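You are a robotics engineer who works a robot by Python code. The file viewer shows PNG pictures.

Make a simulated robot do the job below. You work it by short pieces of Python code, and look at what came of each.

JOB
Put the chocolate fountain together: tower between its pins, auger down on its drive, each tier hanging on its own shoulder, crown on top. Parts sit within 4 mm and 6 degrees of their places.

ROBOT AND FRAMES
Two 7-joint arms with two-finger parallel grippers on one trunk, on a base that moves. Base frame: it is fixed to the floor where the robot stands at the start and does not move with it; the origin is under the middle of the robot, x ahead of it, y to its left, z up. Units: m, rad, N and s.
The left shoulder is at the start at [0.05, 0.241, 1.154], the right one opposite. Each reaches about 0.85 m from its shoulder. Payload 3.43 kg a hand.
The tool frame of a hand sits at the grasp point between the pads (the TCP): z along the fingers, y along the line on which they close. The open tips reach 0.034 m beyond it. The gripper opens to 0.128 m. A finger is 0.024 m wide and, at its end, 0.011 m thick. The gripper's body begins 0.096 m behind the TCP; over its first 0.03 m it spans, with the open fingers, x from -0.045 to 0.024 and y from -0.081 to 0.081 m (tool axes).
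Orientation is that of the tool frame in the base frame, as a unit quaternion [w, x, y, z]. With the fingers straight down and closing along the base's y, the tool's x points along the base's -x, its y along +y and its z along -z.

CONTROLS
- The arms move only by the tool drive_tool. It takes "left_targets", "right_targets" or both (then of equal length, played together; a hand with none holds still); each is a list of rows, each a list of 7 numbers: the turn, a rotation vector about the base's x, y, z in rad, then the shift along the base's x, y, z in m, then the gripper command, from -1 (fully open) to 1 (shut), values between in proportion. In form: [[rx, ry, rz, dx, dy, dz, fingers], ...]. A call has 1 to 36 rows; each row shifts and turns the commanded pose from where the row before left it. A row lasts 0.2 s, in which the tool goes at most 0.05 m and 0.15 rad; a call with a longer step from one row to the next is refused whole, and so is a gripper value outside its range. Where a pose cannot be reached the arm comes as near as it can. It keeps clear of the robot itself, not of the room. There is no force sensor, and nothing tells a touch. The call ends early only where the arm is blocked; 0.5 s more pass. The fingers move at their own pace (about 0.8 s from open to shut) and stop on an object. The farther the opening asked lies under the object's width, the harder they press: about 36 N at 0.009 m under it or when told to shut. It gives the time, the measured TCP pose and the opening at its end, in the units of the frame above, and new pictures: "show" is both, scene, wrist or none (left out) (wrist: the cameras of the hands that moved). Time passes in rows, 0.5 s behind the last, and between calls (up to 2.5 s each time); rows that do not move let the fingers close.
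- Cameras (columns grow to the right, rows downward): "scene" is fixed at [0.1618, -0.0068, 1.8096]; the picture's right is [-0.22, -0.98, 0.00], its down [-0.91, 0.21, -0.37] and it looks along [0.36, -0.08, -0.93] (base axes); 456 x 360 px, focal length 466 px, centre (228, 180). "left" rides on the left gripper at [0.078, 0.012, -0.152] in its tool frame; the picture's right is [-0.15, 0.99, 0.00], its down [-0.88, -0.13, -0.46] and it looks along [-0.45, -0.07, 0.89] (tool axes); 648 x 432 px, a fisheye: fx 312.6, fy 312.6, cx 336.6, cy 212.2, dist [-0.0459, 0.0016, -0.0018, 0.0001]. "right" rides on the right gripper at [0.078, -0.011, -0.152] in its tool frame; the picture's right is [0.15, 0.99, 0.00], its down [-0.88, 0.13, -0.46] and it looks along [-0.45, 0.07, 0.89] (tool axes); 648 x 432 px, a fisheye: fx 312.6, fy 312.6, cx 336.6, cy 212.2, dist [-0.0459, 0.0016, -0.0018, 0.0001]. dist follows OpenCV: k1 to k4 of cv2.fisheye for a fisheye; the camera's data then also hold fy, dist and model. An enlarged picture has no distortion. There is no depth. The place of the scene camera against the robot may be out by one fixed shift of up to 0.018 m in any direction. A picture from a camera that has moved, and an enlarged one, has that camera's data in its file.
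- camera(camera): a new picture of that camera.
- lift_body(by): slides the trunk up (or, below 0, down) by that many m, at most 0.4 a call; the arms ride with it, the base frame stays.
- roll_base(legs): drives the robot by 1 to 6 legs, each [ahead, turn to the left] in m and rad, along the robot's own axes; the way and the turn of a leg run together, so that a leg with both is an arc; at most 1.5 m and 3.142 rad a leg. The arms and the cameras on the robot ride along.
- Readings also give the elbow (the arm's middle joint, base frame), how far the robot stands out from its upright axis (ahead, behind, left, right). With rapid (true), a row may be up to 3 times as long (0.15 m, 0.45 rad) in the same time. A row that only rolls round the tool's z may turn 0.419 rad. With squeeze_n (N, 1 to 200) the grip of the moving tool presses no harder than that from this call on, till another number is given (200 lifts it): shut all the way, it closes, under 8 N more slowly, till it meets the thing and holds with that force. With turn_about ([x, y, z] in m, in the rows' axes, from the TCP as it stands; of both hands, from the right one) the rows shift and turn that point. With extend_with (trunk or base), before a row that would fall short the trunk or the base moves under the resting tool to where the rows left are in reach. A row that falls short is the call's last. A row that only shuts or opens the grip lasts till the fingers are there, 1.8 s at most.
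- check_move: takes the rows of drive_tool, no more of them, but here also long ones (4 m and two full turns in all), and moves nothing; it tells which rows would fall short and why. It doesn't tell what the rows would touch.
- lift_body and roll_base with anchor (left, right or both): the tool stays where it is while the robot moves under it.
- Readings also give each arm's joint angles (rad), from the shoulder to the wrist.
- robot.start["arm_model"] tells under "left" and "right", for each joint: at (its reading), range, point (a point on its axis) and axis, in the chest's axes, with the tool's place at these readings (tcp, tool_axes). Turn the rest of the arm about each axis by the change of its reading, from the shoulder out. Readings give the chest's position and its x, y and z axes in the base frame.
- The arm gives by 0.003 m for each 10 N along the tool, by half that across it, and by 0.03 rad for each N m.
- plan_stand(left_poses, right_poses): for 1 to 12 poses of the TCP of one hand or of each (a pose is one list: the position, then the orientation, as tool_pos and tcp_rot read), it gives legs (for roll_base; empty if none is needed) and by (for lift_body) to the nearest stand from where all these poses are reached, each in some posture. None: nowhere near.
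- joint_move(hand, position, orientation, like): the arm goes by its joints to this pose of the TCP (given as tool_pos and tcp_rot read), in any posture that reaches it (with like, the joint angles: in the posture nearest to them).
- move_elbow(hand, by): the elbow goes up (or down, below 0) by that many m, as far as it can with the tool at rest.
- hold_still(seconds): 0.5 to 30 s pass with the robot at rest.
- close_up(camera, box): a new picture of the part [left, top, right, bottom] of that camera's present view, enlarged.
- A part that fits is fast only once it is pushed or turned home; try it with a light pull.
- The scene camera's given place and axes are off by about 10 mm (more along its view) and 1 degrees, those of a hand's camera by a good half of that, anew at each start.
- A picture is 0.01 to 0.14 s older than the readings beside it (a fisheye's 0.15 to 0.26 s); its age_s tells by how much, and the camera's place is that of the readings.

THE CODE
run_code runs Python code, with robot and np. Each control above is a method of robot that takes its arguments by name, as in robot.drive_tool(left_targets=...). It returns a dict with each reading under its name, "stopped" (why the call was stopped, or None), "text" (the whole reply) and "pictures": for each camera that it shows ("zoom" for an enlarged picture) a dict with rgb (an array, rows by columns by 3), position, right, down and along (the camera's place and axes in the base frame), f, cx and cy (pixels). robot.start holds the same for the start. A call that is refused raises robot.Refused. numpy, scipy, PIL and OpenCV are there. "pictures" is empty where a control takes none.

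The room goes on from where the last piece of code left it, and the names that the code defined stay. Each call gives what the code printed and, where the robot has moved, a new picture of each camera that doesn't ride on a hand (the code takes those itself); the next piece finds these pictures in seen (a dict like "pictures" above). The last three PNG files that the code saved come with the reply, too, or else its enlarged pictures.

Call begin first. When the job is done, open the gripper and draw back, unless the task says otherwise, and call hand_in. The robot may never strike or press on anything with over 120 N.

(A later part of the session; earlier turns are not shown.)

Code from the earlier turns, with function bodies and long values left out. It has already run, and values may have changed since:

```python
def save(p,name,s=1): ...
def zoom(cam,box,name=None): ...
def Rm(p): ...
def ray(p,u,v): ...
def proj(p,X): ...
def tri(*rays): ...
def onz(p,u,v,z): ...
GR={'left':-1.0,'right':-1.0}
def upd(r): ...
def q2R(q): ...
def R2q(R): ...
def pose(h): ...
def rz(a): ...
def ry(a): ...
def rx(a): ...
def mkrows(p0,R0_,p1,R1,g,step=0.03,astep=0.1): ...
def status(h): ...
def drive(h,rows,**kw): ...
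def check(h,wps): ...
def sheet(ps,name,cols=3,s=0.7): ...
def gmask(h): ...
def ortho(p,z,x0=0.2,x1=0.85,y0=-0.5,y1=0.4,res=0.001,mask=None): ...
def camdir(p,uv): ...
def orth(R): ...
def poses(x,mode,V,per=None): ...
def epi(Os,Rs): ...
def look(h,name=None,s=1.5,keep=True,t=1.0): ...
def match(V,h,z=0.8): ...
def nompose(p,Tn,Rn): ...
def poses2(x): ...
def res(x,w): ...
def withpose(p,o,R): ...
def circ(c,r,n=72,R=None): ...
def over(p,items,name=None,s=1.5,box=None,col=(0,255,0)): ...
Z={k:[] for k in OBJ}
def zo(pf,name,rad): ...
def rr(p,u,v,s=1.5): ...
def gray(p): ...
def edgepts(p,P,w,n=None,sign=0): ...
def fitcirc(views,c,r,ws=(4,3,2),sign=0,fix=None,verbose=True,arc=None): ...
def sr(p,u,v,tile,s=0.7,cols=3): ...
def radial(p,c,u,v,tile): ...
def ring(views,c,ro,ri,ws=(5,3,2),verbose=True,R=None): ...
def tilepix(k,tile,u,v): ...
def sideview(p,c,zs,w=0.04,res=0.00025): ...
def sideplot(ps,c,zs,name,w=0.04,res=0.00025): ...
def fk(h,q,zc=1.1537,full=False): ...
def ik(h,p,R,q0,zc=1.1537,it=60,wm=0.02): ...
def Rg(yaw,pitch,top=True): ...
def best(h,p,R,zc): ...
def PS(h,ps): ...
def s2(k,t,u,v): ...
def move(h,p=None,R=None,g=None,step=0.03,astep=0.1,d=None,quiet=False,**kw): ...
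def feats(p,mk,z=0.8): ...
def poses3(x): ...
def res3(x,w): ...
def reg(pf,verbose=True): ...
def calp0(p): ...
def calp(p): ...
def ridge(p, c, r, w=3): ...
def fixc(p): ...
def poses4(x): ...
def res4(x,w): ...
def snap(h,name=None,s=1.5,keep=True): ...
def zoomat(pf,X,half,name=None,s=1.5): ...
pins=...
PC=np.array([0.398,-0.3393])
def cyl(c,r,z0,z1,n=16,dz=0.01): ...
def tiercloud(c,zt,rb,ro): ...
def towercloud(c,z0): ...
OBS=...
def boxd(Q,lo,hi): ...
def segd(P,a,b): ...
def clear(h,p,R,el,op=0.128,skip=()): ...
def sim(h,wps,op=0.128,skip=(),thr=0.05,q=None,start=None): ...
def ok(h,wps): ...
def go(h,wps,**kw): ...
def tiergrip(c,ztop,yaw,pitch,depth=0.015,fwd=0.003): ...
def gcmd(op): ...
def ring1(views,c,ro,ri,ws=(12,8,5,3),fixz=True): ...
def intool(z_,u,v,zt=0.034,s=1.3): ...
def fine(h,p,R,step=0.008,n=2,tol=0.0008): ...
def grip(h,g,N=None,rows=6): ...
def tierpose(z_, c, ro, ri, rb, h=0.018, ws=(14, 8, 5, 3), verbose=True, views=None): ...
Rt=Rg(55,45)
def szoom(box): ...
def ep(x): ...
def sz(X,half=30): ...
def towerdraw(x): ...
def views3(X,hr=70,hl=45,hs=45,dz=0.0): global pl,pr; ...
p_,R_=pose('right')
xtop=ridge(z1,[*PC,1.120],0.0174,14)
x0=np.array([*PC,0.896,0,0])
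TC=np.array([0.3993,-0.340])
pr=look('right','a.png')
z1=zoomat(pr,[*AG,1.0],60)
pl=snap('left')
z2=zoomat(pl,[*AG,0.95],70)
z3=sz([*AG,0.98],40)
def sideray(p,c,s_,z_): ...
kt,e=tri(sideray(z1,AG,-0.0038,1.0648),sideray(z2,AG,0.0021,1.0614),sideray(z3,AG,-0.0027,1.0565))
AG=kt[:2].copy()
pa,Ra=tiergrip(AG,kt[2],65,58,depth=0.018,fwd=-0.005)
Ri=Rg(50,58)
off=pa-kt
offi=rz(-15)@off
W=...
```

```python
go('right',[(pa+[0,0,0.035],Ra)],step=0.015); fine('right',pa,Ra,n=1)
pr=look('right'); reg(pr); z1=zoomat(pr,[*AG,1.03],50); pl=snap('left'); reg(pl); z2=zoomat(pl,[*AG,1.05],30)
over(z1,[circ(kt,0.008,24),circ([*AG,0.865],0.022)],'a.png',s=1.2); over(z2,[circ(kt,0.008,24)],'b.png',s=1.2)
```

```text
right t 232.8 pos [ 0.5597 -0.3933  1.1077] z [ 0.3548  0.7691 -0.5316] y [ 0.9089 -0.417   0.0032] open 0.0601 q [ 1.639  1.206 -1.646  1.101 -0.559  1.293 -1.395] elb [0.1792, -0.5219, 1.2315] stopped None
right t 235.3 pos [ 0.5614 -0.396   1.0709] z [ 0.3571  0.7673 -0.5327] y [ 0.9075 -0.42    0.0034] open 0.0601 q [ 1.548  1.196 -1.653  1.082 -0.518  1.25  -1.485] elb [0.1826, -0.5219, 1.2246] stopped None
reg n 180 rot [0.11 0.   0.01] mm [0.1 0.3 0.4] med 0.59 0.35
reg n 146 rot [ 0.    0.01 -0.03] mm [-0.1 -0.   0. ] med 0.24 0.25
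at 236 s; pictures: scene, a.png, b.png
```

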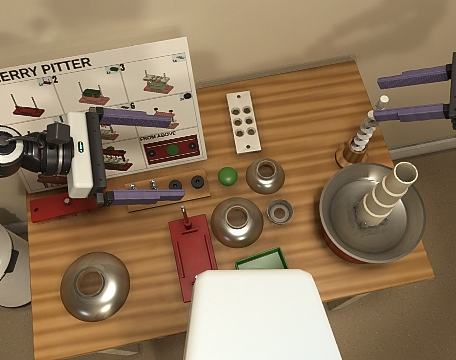

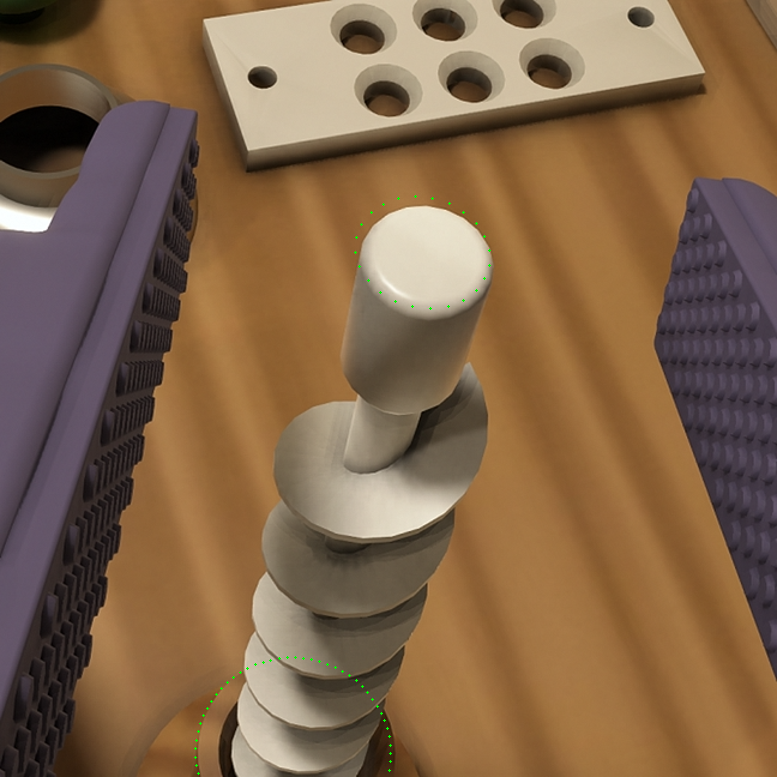

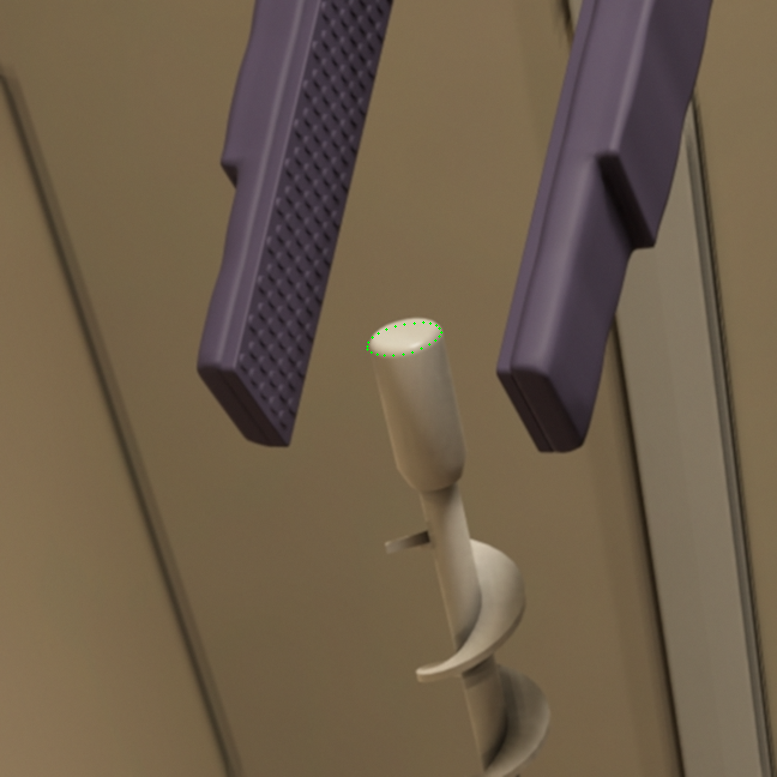

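```python
grip('right',1.0,35,rows=8)
pga,Rga=pose('right')
move('right',d=[0,0,0.02],step=0.006)
move('right',d=[0,0,0.06],step=0.01)
move('right',d=[0,0,0.08],step=0.02)
pr=look('right'); reg(pr); z1=zoomat(pr,[*AG,1.16],50,'c.png',1); pl=snap('left'); reg(pl); z2=zoomat(pl,[*AG,1.04],50); z3=sz([*AG,1.1],50)
z4=zoomat(pl,[*AG,0.99],20,'b.png',1.3)
sideplot([z1,z2,z3],AG,(0.94,1.24),'a.png')
```

```text
right t 238.7 pos [ 0.5613 -0.396   1.0707] z [ 0.356   0.7694 -0.5304] y [ 0.9087 -0.4175  0.0042] open 0.0146 q [ 1.548  1.196 -1.653  1.082 -0.518  1.25  -1.485] elb [0.1826, -0.5219, 1.2246] stopped None
right t 239.9 pos [ 0.5603 -0.3939  1.0916] z [ 0.356   0.7694 -0.5304] y [ 0.9087 -0.4175  0.0042] open 0.0146 q [ 1.587  1.201 -1.639  1.091 -0.543  1.274 -1.438] elb [0.179, -0.5229, 1.2297] stopped None
right t 241.6 pos [ 0.5602 -0.395   1.1526] z [ 0.3539  0.7681 -0.5336] y [ 0.9087 -0.4174  0.0018] open 0.0146 q [ 1.7    1.19  -1.595  1.077 -0.609  1.361 -1.311] elb [0.1837, -0.5214, 1.2463] stopped None
right t 243.0 pos [ 0.5601 -0.3943  1.2313] z [ 0.3539  0.7681 -0.5336] y [ 0.9087 -0.4174  0.0018] open 0.0146 q [ 1.876  1.127 -1.599  0.981 -0.646  1.491 -1.189] elb [0.194, -0.5145, 1.2735] stopped None
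reg n 190 rot [ 0.04  0.02 -0.  ] mm [-0.  -0.1  0.2] med 0.38 0.35
reg n 136 rot [-0.    0.01 -0.02] mm [-0.1 -0.1 -0. ] med 0.24 0.25
at 244 s; pictures: scene, c.png, b.png, a.png
```

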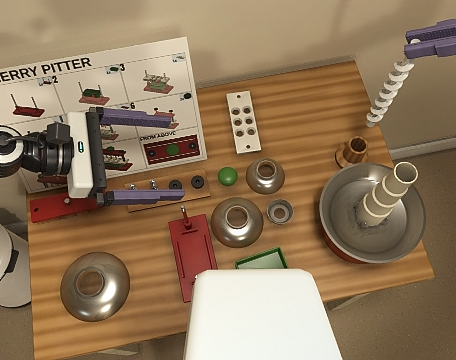

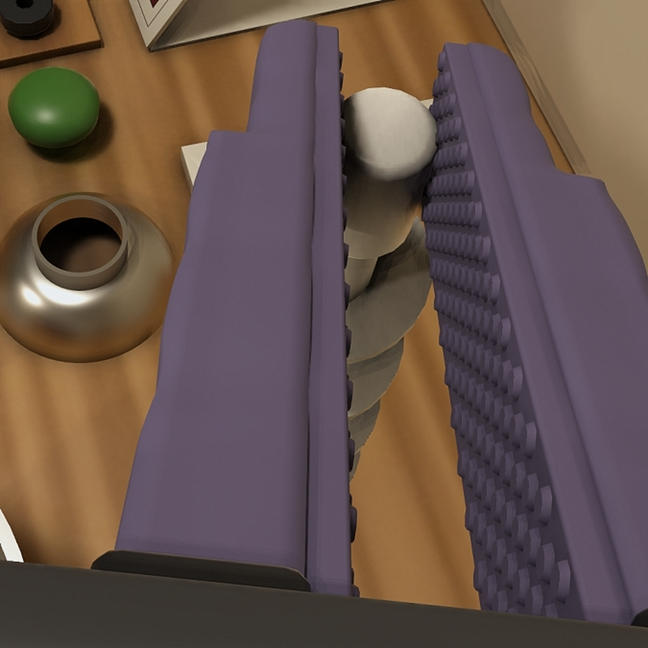

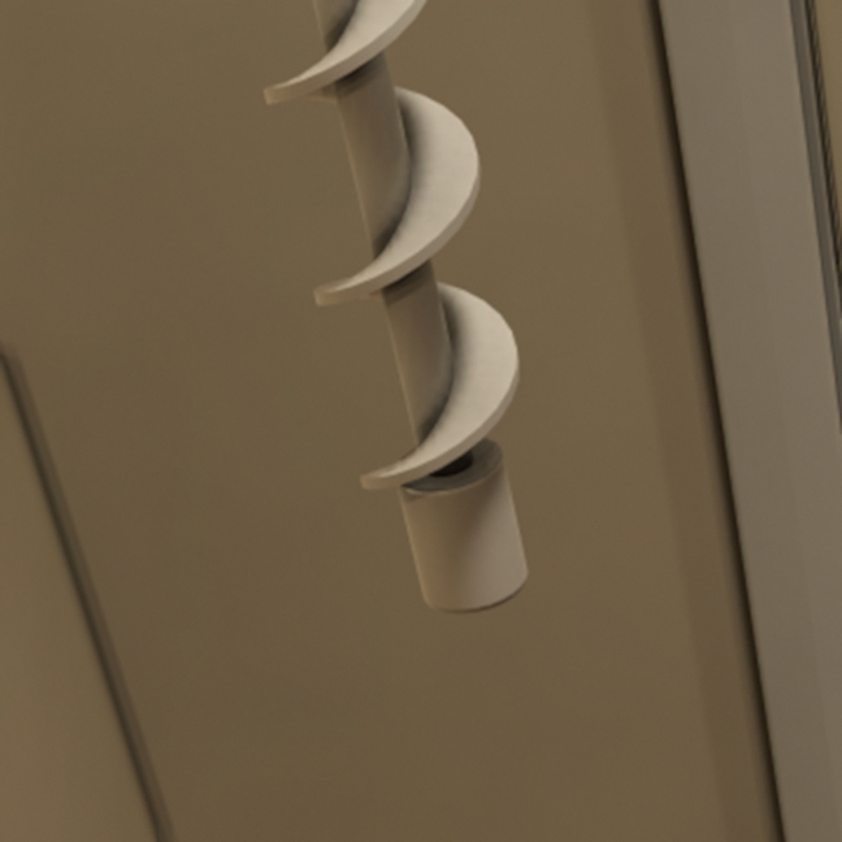

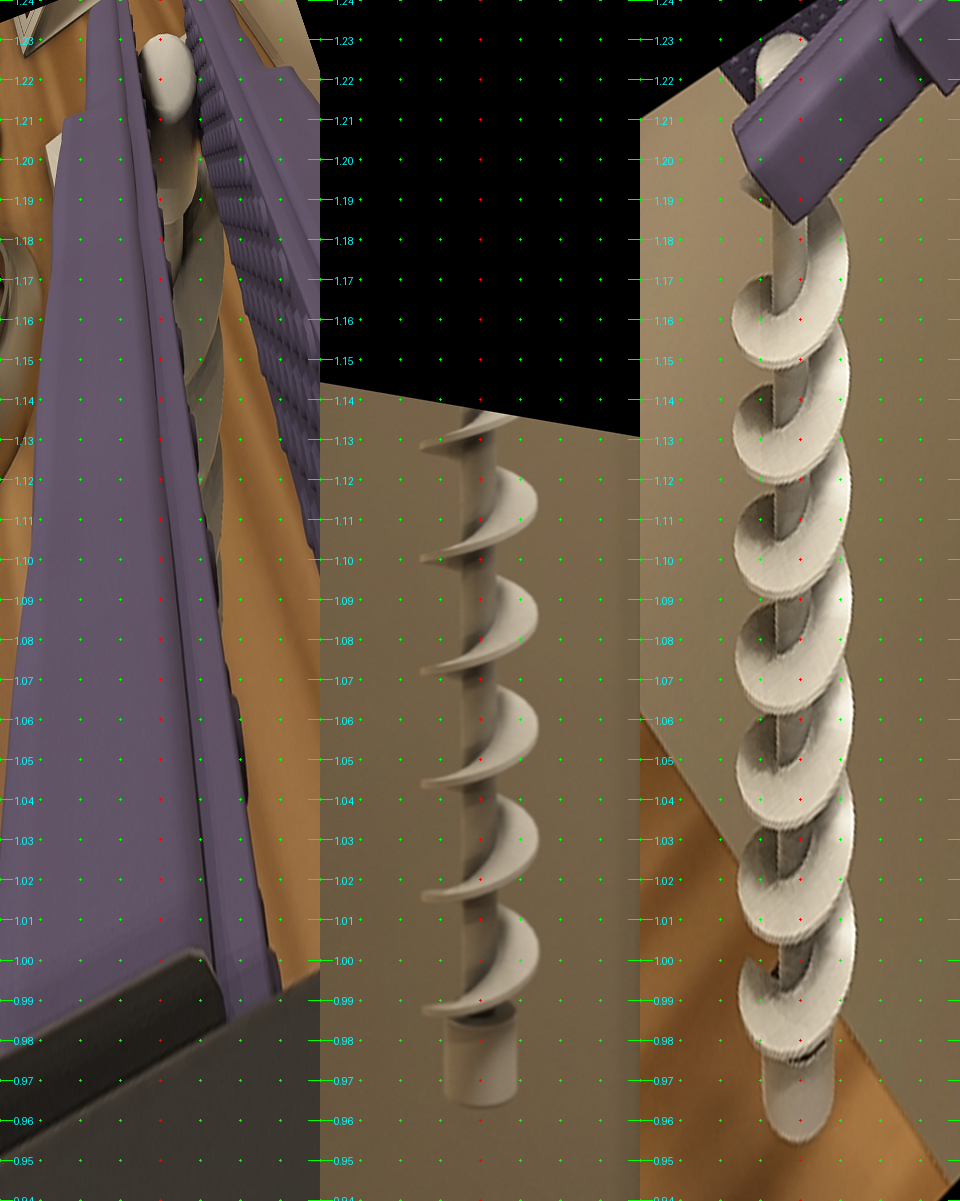

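```python
WL=[([0.52,0.03,1.10],Rg(-90,80)),([0.52,0.0,1.08],Rg(-90,98))]
sim('left',WL,thr=0.08); go('left',WL)
WR=[([0.52,-0.40,1.33],Rg(65,58)),([0.50,-0.40,1.35],Rg(70,90))]
sim('right',WR,0.015,skip=('auger',),thr=0.08); print(ok('right',WR))
AUG_B=Rga.T@(np.array([*AG,kt[2]-0.255])-pga); AUG_T=Rga.T@(kt-pga); print(AUG_B,AUG_T)
for p,R in WR: print(np.array(p)+R@AUG_B)
```

```text
-> [0.52 0.03 1.1 ] ikerr 0.000 q [ 1.5  0.8 -1.8  1.5 -0.   0.8 -1.8] el [0.29 0.44 1.22] {}
 -> [0.52 0.   1.08] ikerr 0.000 q [ 1.2  0.6 -1.6  1.3  0.2  0.9 -2.1] el [0.29 0.41 1.14] {}
left t 246.6 pos [0.5178 0.0004 1.0806] z [ 0.0021 -0.9908  0.1356] y [-1.     -0.0019  0.0021] open 0.1279 q [ 1.211  0.66  -1.562  1.368  0.157  0.913 -2.023] elb [0.2926, 0.4136, 1.1317] stopped None
 -> [ 0.52 -0.4   1.33] ikerr 0.000 q [ 2.1  1.1 -1.6  0.9 -0.7  1.7 -1. ] el [ 0.19 -0.51  1.31] {}
 -> [ 0.5  -0.4   1.35] ikerr 0.000 q [ 1.8  1.3 -1.5  1.1 -0.2  1.5 -1.2] el [ 0.15 -0.53  1.25] {}
True
[-0.2136 -0.0031  0.1549] [ 0.0025 -0.002   0.0197]
[ 0.5249 -0.3822  1.0667]
[ 0.5501 -0.2534  1.1364]
at 247 s; pictures: scene
```

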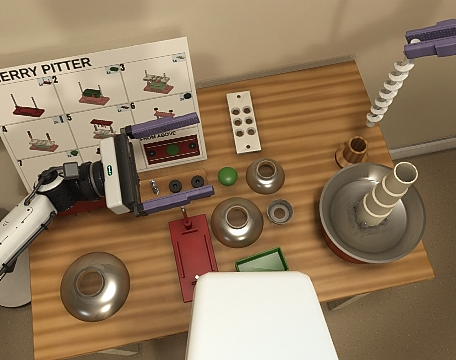

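```python
del OBS['auger']; OBS['holder']=cyl(AG,0.023,0.8,0.866)
go('right',WR,step=0.02,astep=0.05)
pl=look('left','a.png'); reg(pl); p_,R_=pose('right'); Xb=p_+R_@AUG_B
z2=zoomat(pl,Xb,18,'b.png',1.5); over(z2,[Xb[None]],'b.png',s=1.5)
```

```text
right t 251.0 pos [ 0.5023 -0.4016  1.3497] z [ 0.3426  0.9395 -0.0024] y [ 0.9394 -0.3426 -0.0138] open 0.0146 q [ 1.768  1.295 -1.396  1.063 -0.171  1.475 -1.213] elb [0.1517, -0.5326, 1.2513] stopped None
reg: few 8
at 252 s; pictures: scene, a.png, b.png
```

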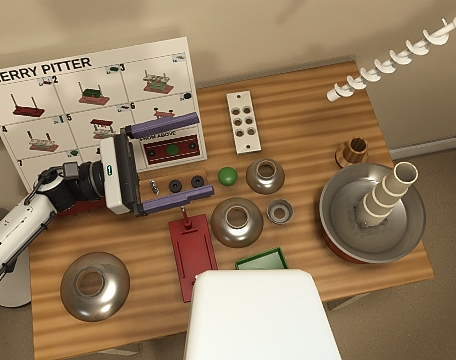

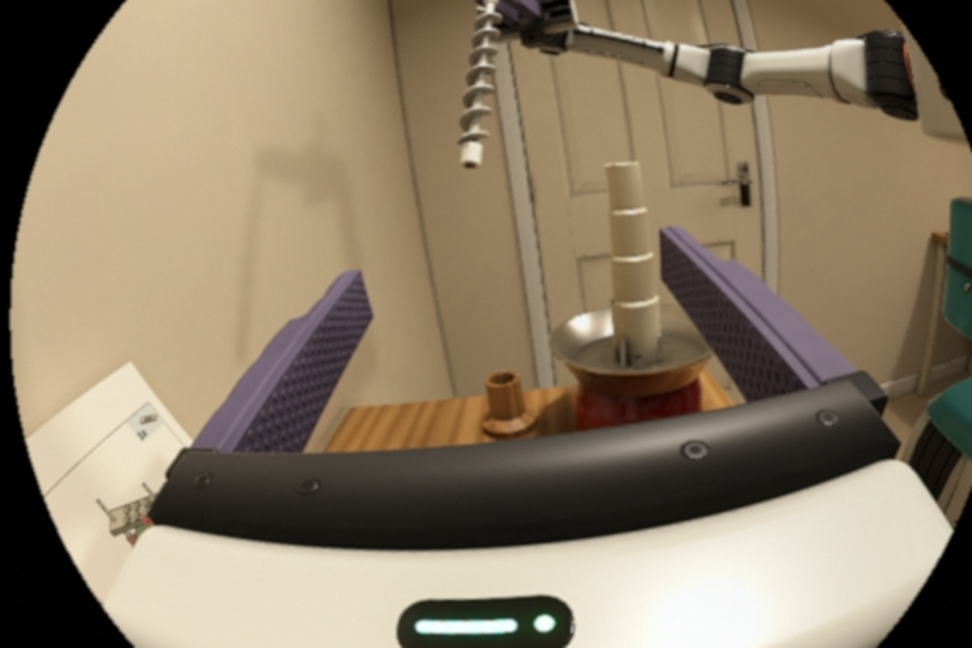

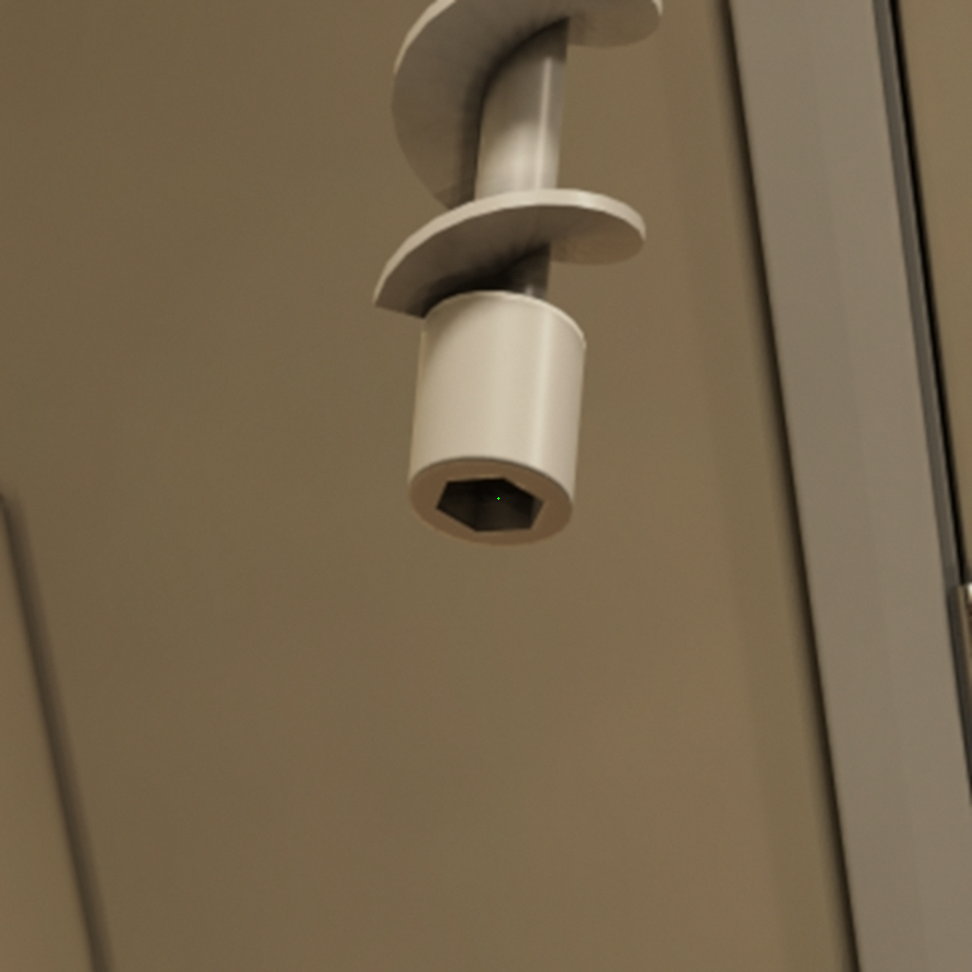

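```python
Raug=R_@Rga.T   # rotation of auger from its upright pick pose
n=Raug[:,2]; P6=[]
for u,v in [(449,482),(501,478),(543,501),(530,529),(477,531),(436,507)]:
    o,d=rr(z2,u,v); P6.append(o+d*((Xb-o)@n)/(d@n))
P6=np.array(P6); Q=(P6-P6.mean(0))@Raug; print(P6.mean(0)-Xb); ang=np.degrees(np.arctan2(Q[:,1],Q[:,0])); print(ang,np.linalg.norm(Q,axis=1))
sock=np.degrees(np.angle(np.exp(6j*np.radians(ang)).mean()))/6; print('socket',sock)
B=Z['pan'][1]; D6=[]
for u,v in [(489,570),(522,597),(517,639),(478,655),(444,628),(450,586)]:
    o,d=rr(B,u,v); D6.append(o+d*(0.902-o[2])/d[2])
D6=np.array(D6); Q=D6-D6.mean(0); ang=np.degrees(np.arctan2(Q[:,1],Q[:,0])); print(D6.mean(0),ang,np.linalg.norm(Q,axis=1))
drv=np.degrees(np.angle(np.exp(6j*np.radians(ang)).mean()))/6; print('drive',drv)
yaw0=np.degrees(np.arctan2(Rga[1,2],Rga[0,2])); print(yaw0,[yaw0+drv-sock+60*k for k in (-1,0,1)])
```

```text
[ 0.0013 -0.0013 -0.0005]
[  45.2281  105.244   165.2415 -133.1968  -73.6964  -11.4466] [0.0059 0.0059 0.0061 0.0062 0.006  0.006 ]
socket -13.774030424833809
[ 0.3983 -0.3393  0.902 ] [ 179.9634  118.9027   61.0921    0.3597  -61.6986 -119.3916] [0.0056 0.0057 0.0058 0.0057 0.0058 0.0058]
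drive -0.12797061968969933
65.17134713841678 [np.float64(18.817406943560883), np.float64(78.81740694356088), np.float64(138.81740694356088)]
at 252 s; pictures: none, as the robot has not moved
```

```python
Ri=rz(13.65)@Rga
def augpose(zb,c=None): return np.array([*(TC if c is None else c),zb])-Ri@AUG_B
W=[(np.array([0.50,-0.40,1.38]),Rg(70,58)),(np.array([0.46,-0.38,1.405]),Ri),(augpose(1.142),Ri),(augpose(1.0),Ri),(augpose(0.896),Ri)]
sim('right',W,0.015,thr=0.05); print(ok('right',W))
go('right',W[:3],step=0.02,astep=0.05)
upd(robot.hold_still(seconds=1.0))
pr=look('right'); reg(pr); pl=snap('left'); 
z1=zoomat(pr,[*TC,1.2],40); z2=zoomat(pl,[*TC,1.16],40); z3=sz([*TC,1.16],30)
sideplot([z2,z3],TC,(1.07,1.25),'a.png',w=0.04,res=0.00015); over(z1,[circ([*TC,1.12],0.019)],'b.png',s=1)
```

```text
-> [ 0.5  -0.4   1.38] ikerr 0.000 q [ 2.2  1.  -1.5  0.7 -0.7  1.9 -1. ] el [ 0.21 -0.49  1.33] {}
 -> [ 0.46  -0.38   1.405] ikerr 0.000 q [ 2.2  1.  -1.5  0.7 -0.7  2.  -1. ] el [ 0.2  -0.48  1.34] {}
 -> [ 0.3978 -0.3581  1.4053] ikerr 0.000 q [ 2.2  1.2 -1.4  1.1 -0.6  1.9 -0.8] el [ 0.15 -0.52  1.31] {}
 -> [ 0.3978 -0.3581  1.2633] ikerr 0.000 q [ 2.   1.5 -1.5  1.5 -0.6  1.6 -1. ] el [ 0.09 -0.55  1.25] {}
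 -> [ 0.3978 -0.3581  1.1593] ikerr 0.000 q [ 1.9  1.6 -1.7  1.6 -0.6  1.5 -1.3] el [ 0.06 -0.55  1.23] {'tower': (0.011, 'fing')}
True
right t 257.4 pos [ 0.3991 -0.3587  1.4049] z [ 0.1616  0.8314 -0.5316] y [ 0.9821 -0.1886  0.0035] open 0.0146 q [ 2.238  1.187 -1.41   1.15  -0.595  1.885 -0.805] elb [0.153, -0.5205, 1.3176] stopped None
reg n 192 rot [-0.01 -0.01 -0.07] mm [ 0.2 -0.  -0.1] med 0.33 0.15
at 259 s; pictures: scene, a.png, b.png
```

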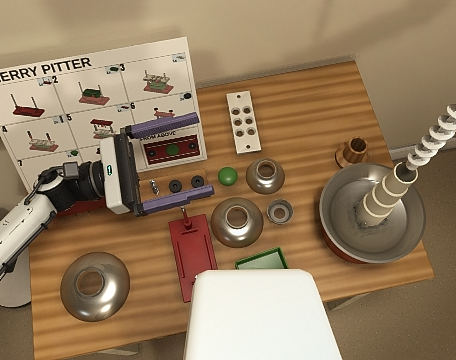

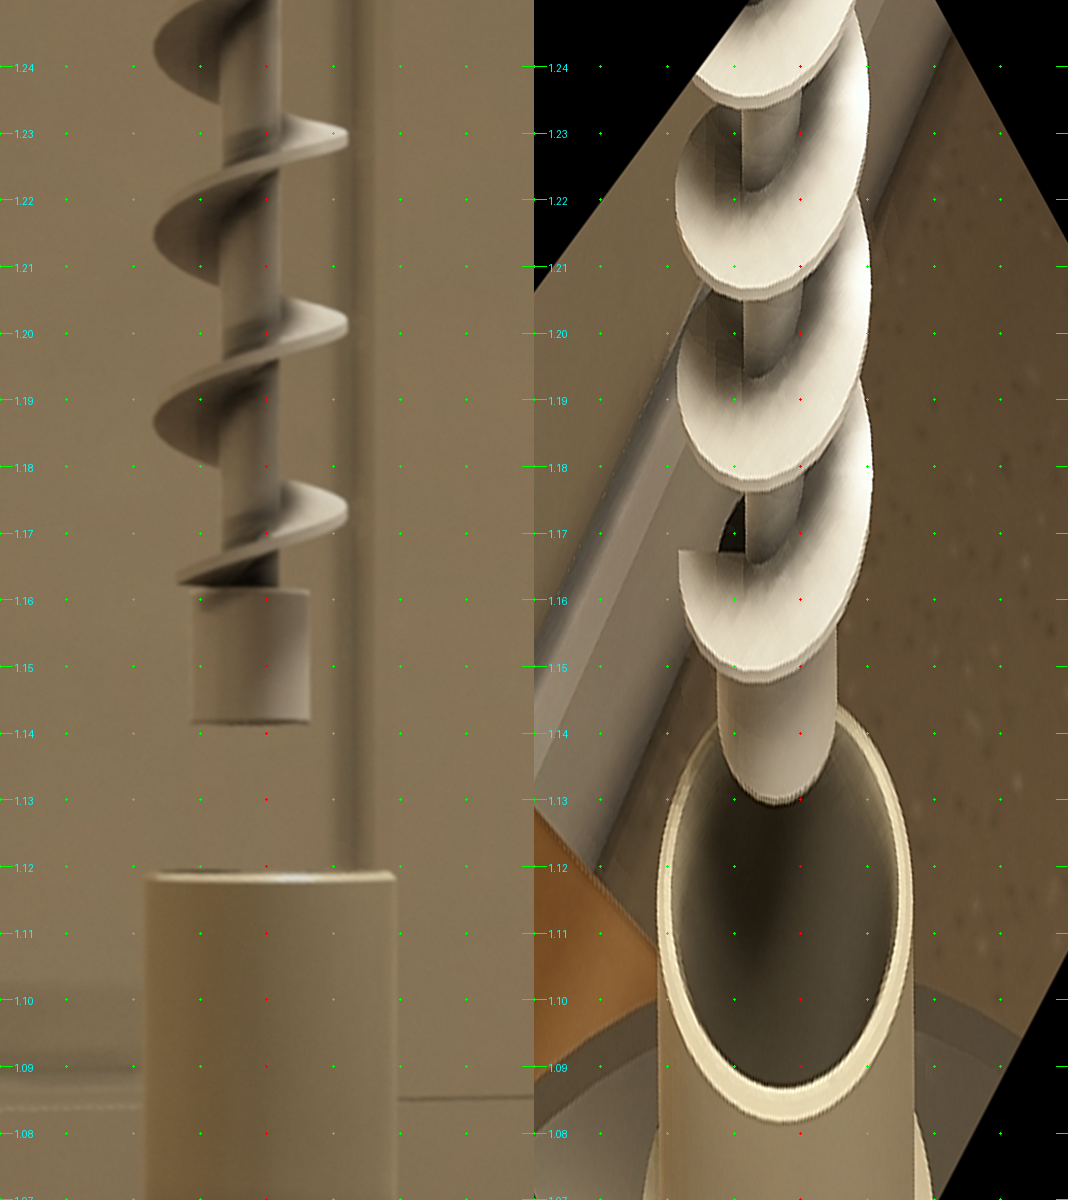

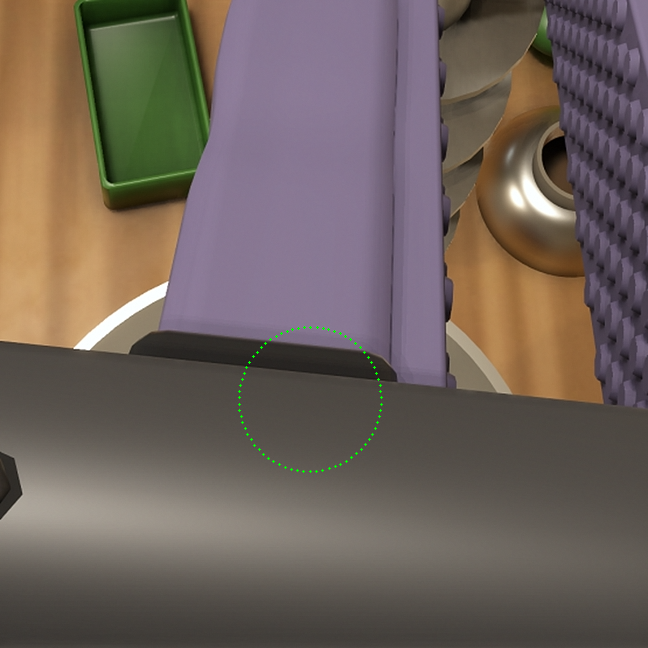

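```python
def shift(h,d,rv=(0,0,0),step=0.004,**kw):
    d=np.array(d,float); rv=np.array(rv,float); n=max(1,int(np.ceil(max(np.linalg.norm(d)/step,np.linalg.norm(rv)/0.04))))
    r=drive(h,[[*map(float,rv/n),*map(float,d/n),float(GR[h])]]*n,**kw); status(h); return r
shift('right',[-0.00255,0.0021,0]); shift('right',[0,0,-0.034],step=0.006)
def side2(zs,name='a.png',hl=40,hs=30,w=0.04,res=0.00015,t=1.0):
    global pl,z2,z3
    upd(robot.hold_still(seconds=t)); pl=snap('left',keep=False); zc=np.mean(zs); z2=zoomat(pl,[*TC,zc],hl); z3=sz([*TC,zc],hs); sideplot([z2,z3],TC,zs,name,w=w,res=res)
side2((1.08,1.22))
```

```text
right t 259.8 pos [ 0.3952 -0.3554  1.4047] z [ 0.1645  0.8306 -0.5321] y [ 0.9816 -0.191   0.0054] open 0.0146 q [ 2.238  1.194 -1.407  1.166 -0.592  1.88  -0.796] elb [0.152, -0.5227, 1.3146] stopped None
right t 261.5 pos [ 0.3963 -0.3572  1.3696] z [ 0.1616  0.8314 -0.5316] y [ 0.9821 -0.1886  0.0035] open 0.0146 q [ 2.166  1.281 -1.41   1.285 -0.588  1.817 -0.838] elb [0.1359, -0.5323, 1.2923] stopped None
at 262 s; pictures: scene, a.png
```

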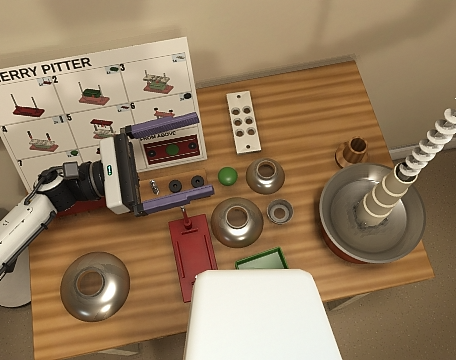

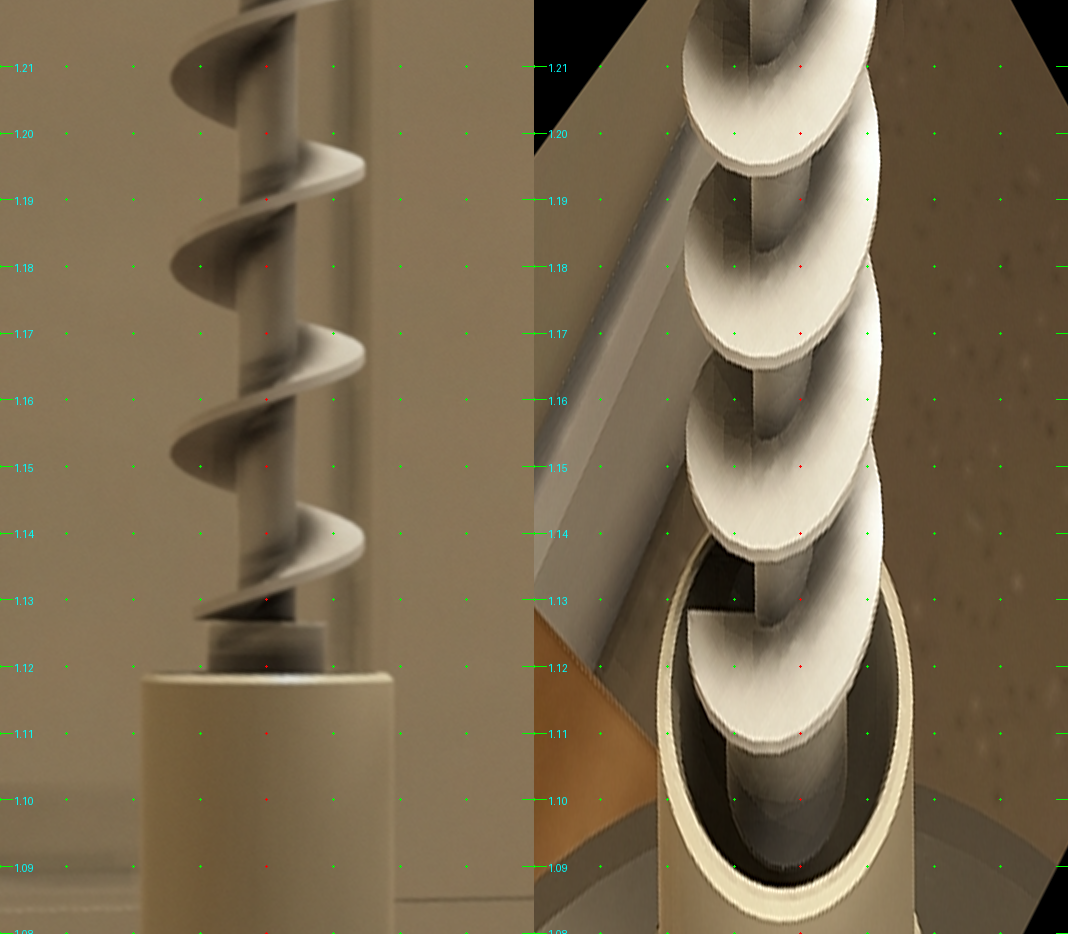

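```python
shift('right',[0,0,-0.025],step=0.004); shift('right',[0,0,-0.045],step=0.006)
side2((1.08,1.22))
```

```text
right t 264.2 pos [ 0.3949 -0.3555  1.3452] z [ 0.1616  0.8314 -0.5316] y [ 0.9821 -0.1886  0.0035] open 0.0146 q [ 2.117  1.335 -1.417  1.36  -0.586  1.772 -0.874] elb [0.126, -0.5368, 1.2807] stopped None
right t 266.1 pos [ 0.3969 -0.3552  1.302 ] z [ 0.1616  0.8314 -0.5316] y [ 0.9821 -0.1886  0.0035] open 0.0146 q [ 2.026  1.422 -1.438  1.468 -0.586  1.695 -0.955] elb [0.1096, -0.5477, 1.2614] stopped None
at 267 s; pictures: scene, a.png
```

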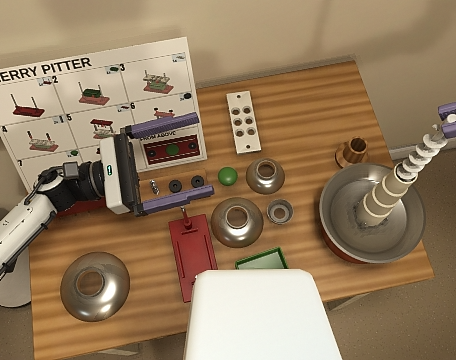

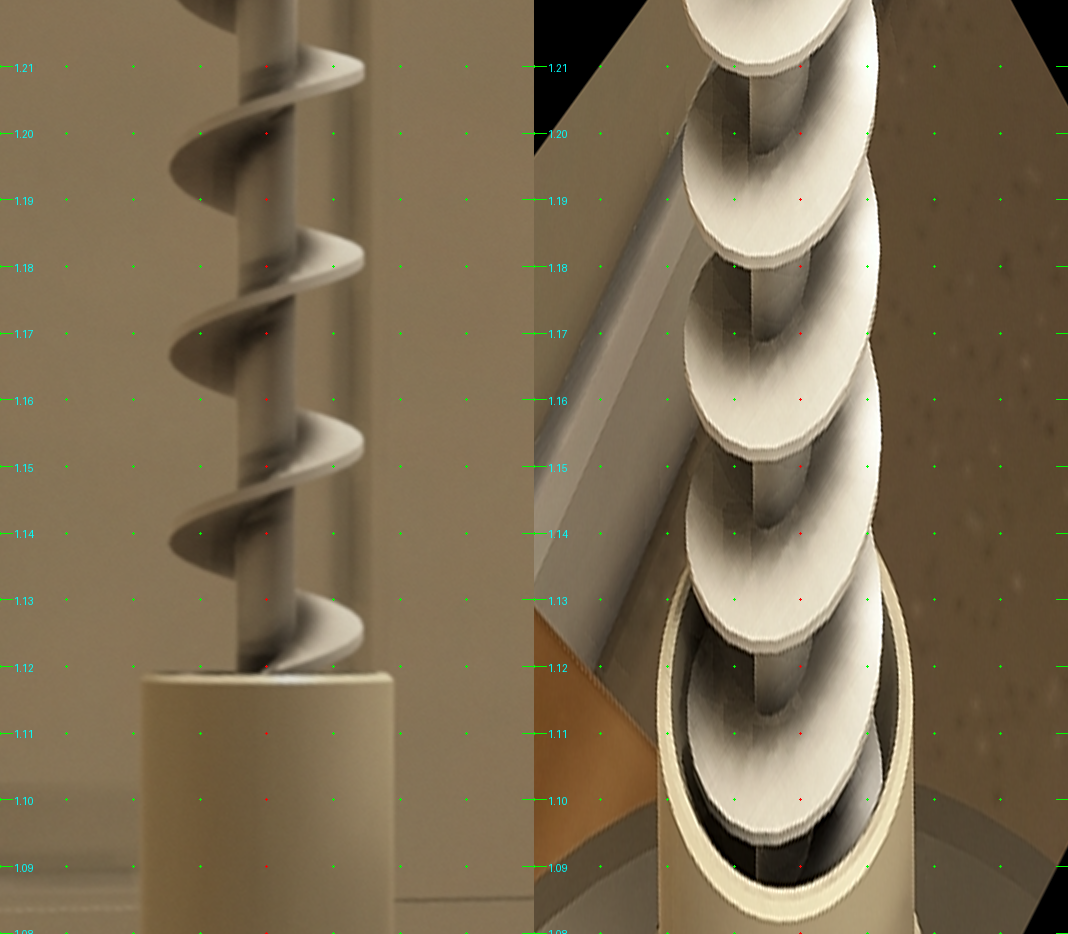

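```python
shift('right',[0,0,-0.06],step=0.007); shift('right',[0,0,-0.064],step=0.007)
side2((1.08,1.22))
z5=zoomat(pl,[*TC,0.905],15,'b.png',1.3)
```

```text
right t 269.2 pos [ 0.3963 -0.3548  1.2418] z [ 0.1616  0.8314 -0.5316] y [ 0.9821 -0.1886  0.0035] open 0.0146 q [ 1.906  1.517 -1.482  1.576 -0.59   1.593 -1.084] elb [0.0804, -0.5495, 1.2416] stopped None
right t 271.5 pos [ 0.3967 -0.356   1.1769] z [ 0.1616  0.8314 -0.5316] y [ 0.9821 -0.1886  0.0035] open 0.0146 q [ 1.782  1.583 -1.55   1.649 -0.592  1.482 -1.239] elb [0.0661, -0.5509, 1.2348] stopped None
at 273 s; pictures: scene, a.png, b.png
```

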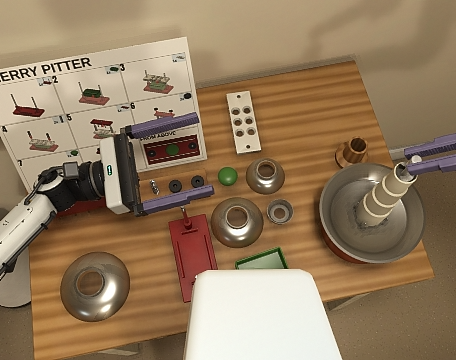

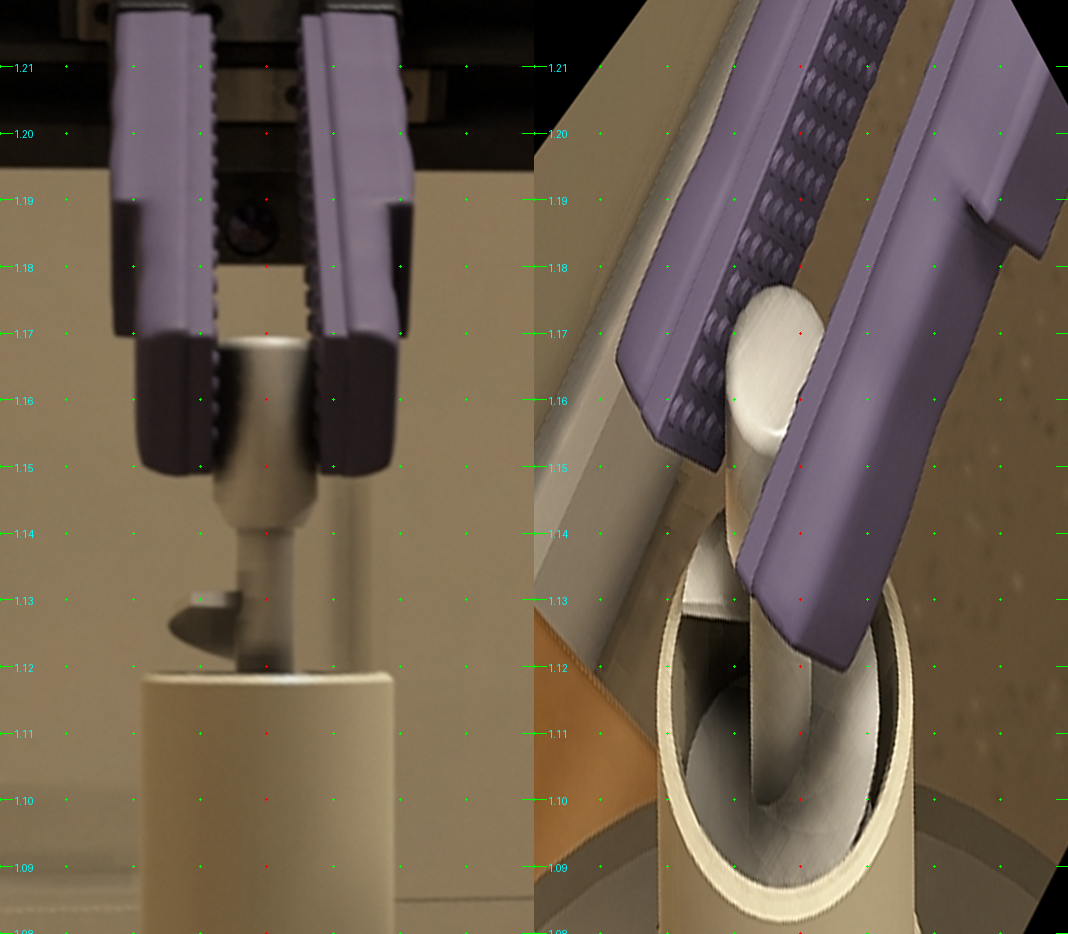

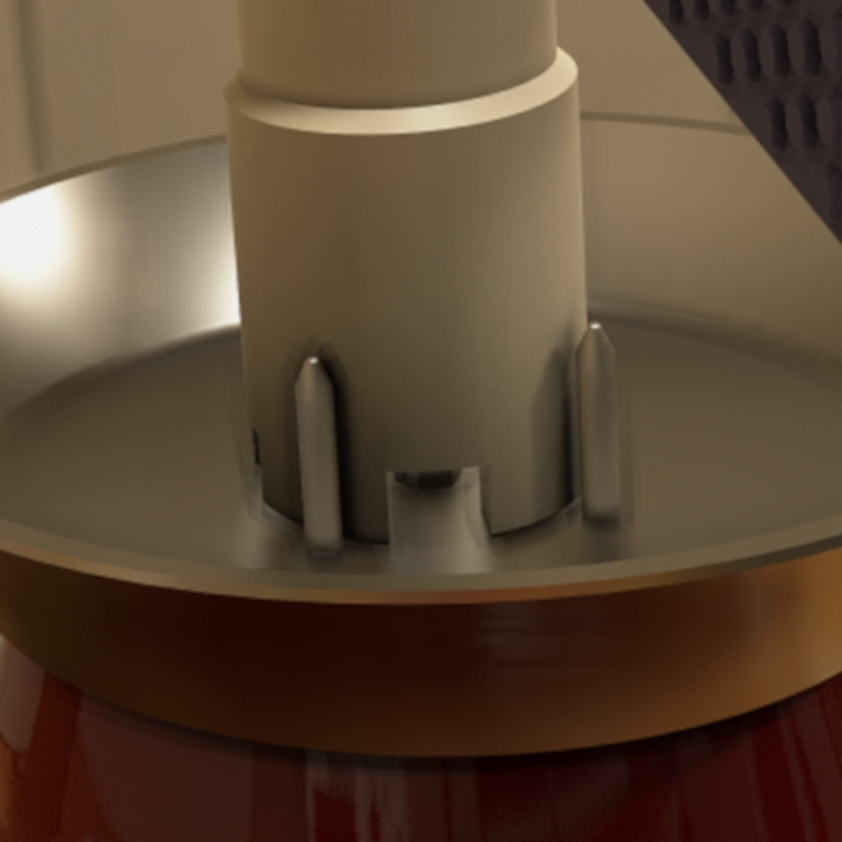

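```python
shift('right',[-0.0005,0.0003,-0.013],step=0.002)
side2((1.09,1.19),'a.png')
z5=zoomat(pl,[*TC,0.905],15,'b.png',1.0)
```

```text
right t 274.2 pos [ 0.3964 -0.3557  1.1629] z [ 0.1617  0.8306 -0.5329] y [ 0.9817 -0.1904  0.0011] open 0.0146 q [ 1.756  1.597 -1.566  1.662 -0.59   1.459 -1.274] elb [0.0633, -0.5525, 1.2336] stopped None
at 275 s; pictures: scene, a.png, b.png
```

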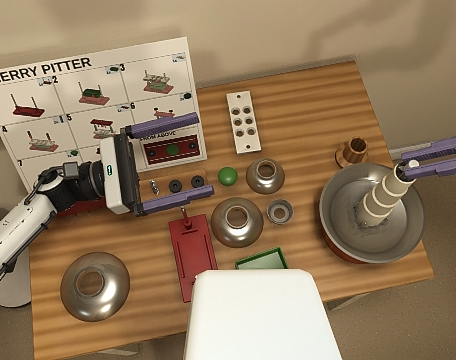

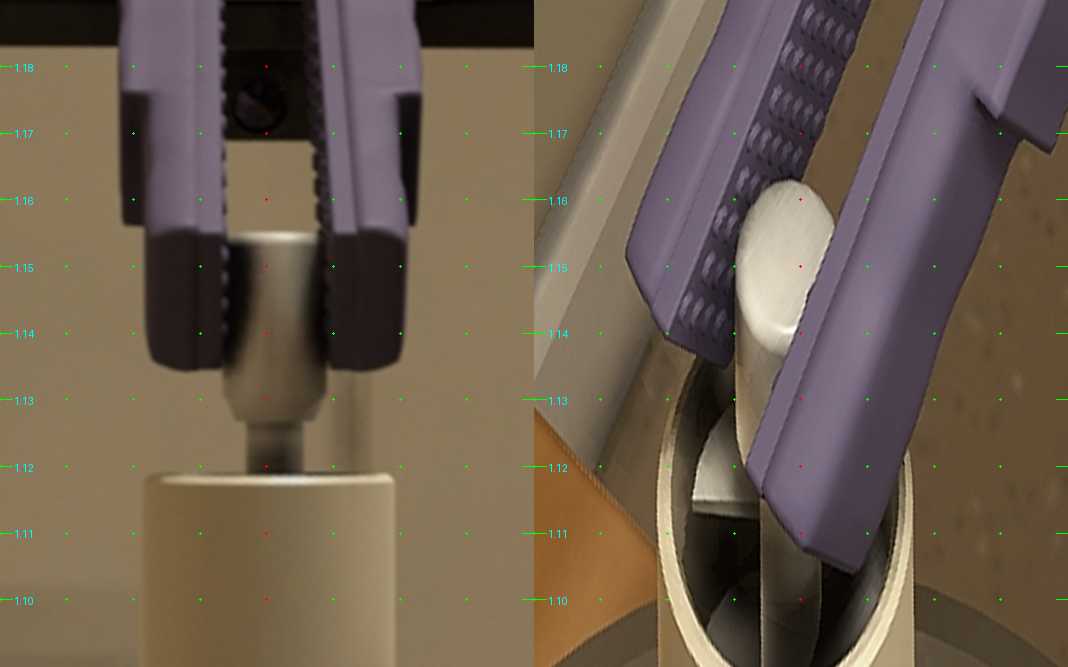

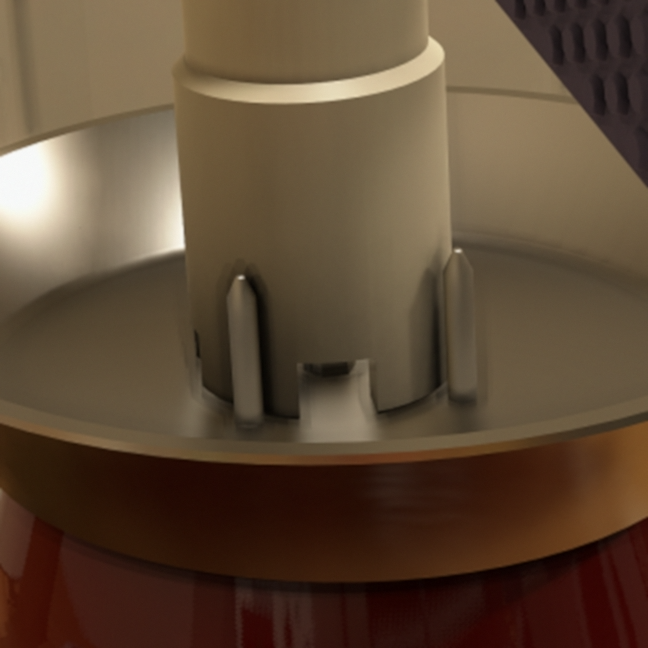

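```python
shift('right',[0.0003,0,-0.0052],step=0.0015)
side2((1.09,1.19),'a.png')
z5=zoomat(pl,[*TC,0.905],15,'b.png',1.3)
```

```text
right t 276.2 pos [ 0.3948 -0.3572  1.1583] z [ 0.1591  0.8318 -0.5318] y [ 0.9823 -0.1872  0.0011] open 0.0146 q [ 1.749  1.599 -1.571  1.665 -0.59   1.45  -1.285] elb [0.0604, -0.5531, 1.2317] stopped None
at 277 s; pictures: scene, a.png, b.png
```

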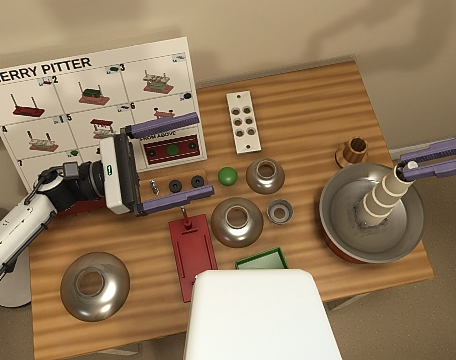

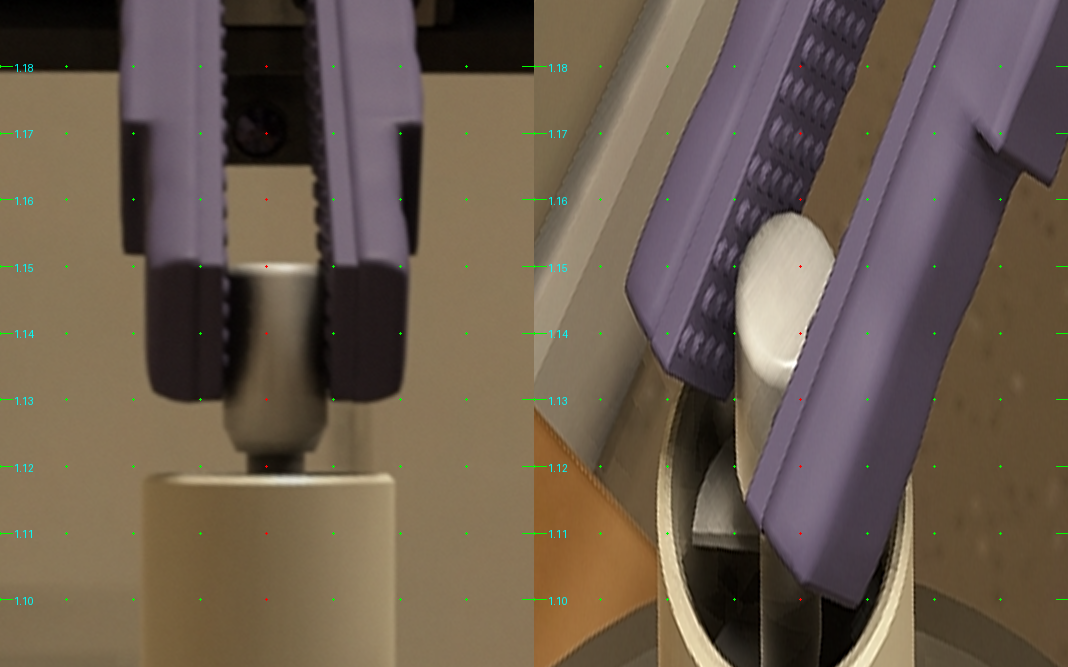

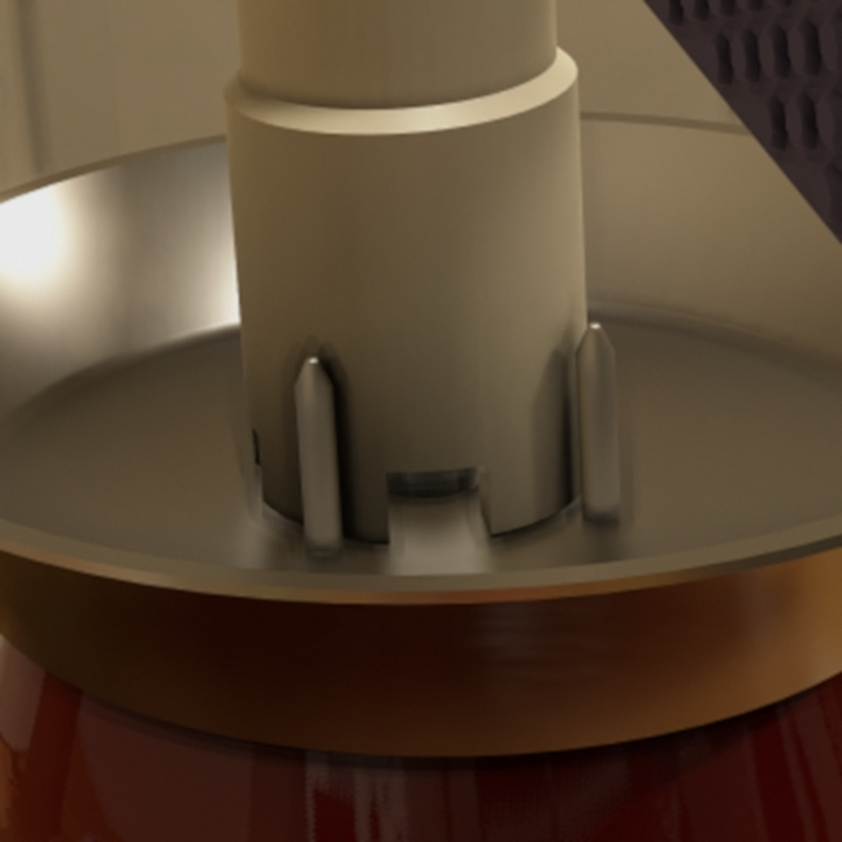

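```python
shift('right',[0,0,-0.0012],step=0.0015)
side2((1.09,1.19),'c.png',t=0.5)
shift('right',[0,0,0.0006])
grip('right',gcmd(0.03),rows=4); grip('right',gcmd(0.07),rows=4)
shift('right',[-0.005,-0.02,0.06],step=0.012)
side2((1.09,1.19),'a.png')
z5=zoomat(pl,[*TC,0.905],15,'b.png',1.0)
```

```text
right t 277.9 pos [ 0.3952 -0.3572  1.1581] z [ 0.1597  0.8313 -0.5325] y [ 0.9821 -0.1883  0.0005] open 0.0146 q [ 1.747  1.597 -1.573  1.662 -0.59   1.452 -1.286] elb [0.059, -0.5545, 1.2349] stopped None
right t 278.6 pos [ 0.3951 -0.3572  1.1581] z [ 0.1597  0.8313 -0.5325] y [ 0.9821 -0.1883  0.0005] open 0.0146 q [ 1.747  1.597 -1.573  1.662 -0.59   1.45  -1.286] elb [0.059, -0.5545, 1.2349] stopped None
right t 280.0 pos [ 0.3953 -0.3574  1.1578] z [ 0.1597  0.8313 -0.5325] y [ 0.9821 -0.1883  0.0005] open 0.0294 q [ 1.747  1.597 -1.571  1.662 -0.59   1.45  -1.286] elb [0.059, -0.5545, 1.2349] stopped None
right t 281.6 pos [ 0.3953 -0.3574  1.1579] z [ 0.1597  0.8313 -0.5325] y [ 0.9821 -0.1883  0.0005] open 0.0694 q [ 1.747  1.597 -1.571  1.662 -0.59   1.45  -1.286] elb [0.059, -0.5545, 1.2349] stopped None
right t 283.2 pos [ 0.3905 -0.3749  1.2181] z [ 0.1617  0.8306 -0.5329] y [ 0.9817 -0.1904  0.0011] open 0.0694 q [ 1.815  1.559 -1.452  1.555 -0.592  1.613 -1.168] elb [0.0711, -0.5518, 1.2349] stopped None
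at 284 s; pictures: scene, c.png, a.png, b.png
```

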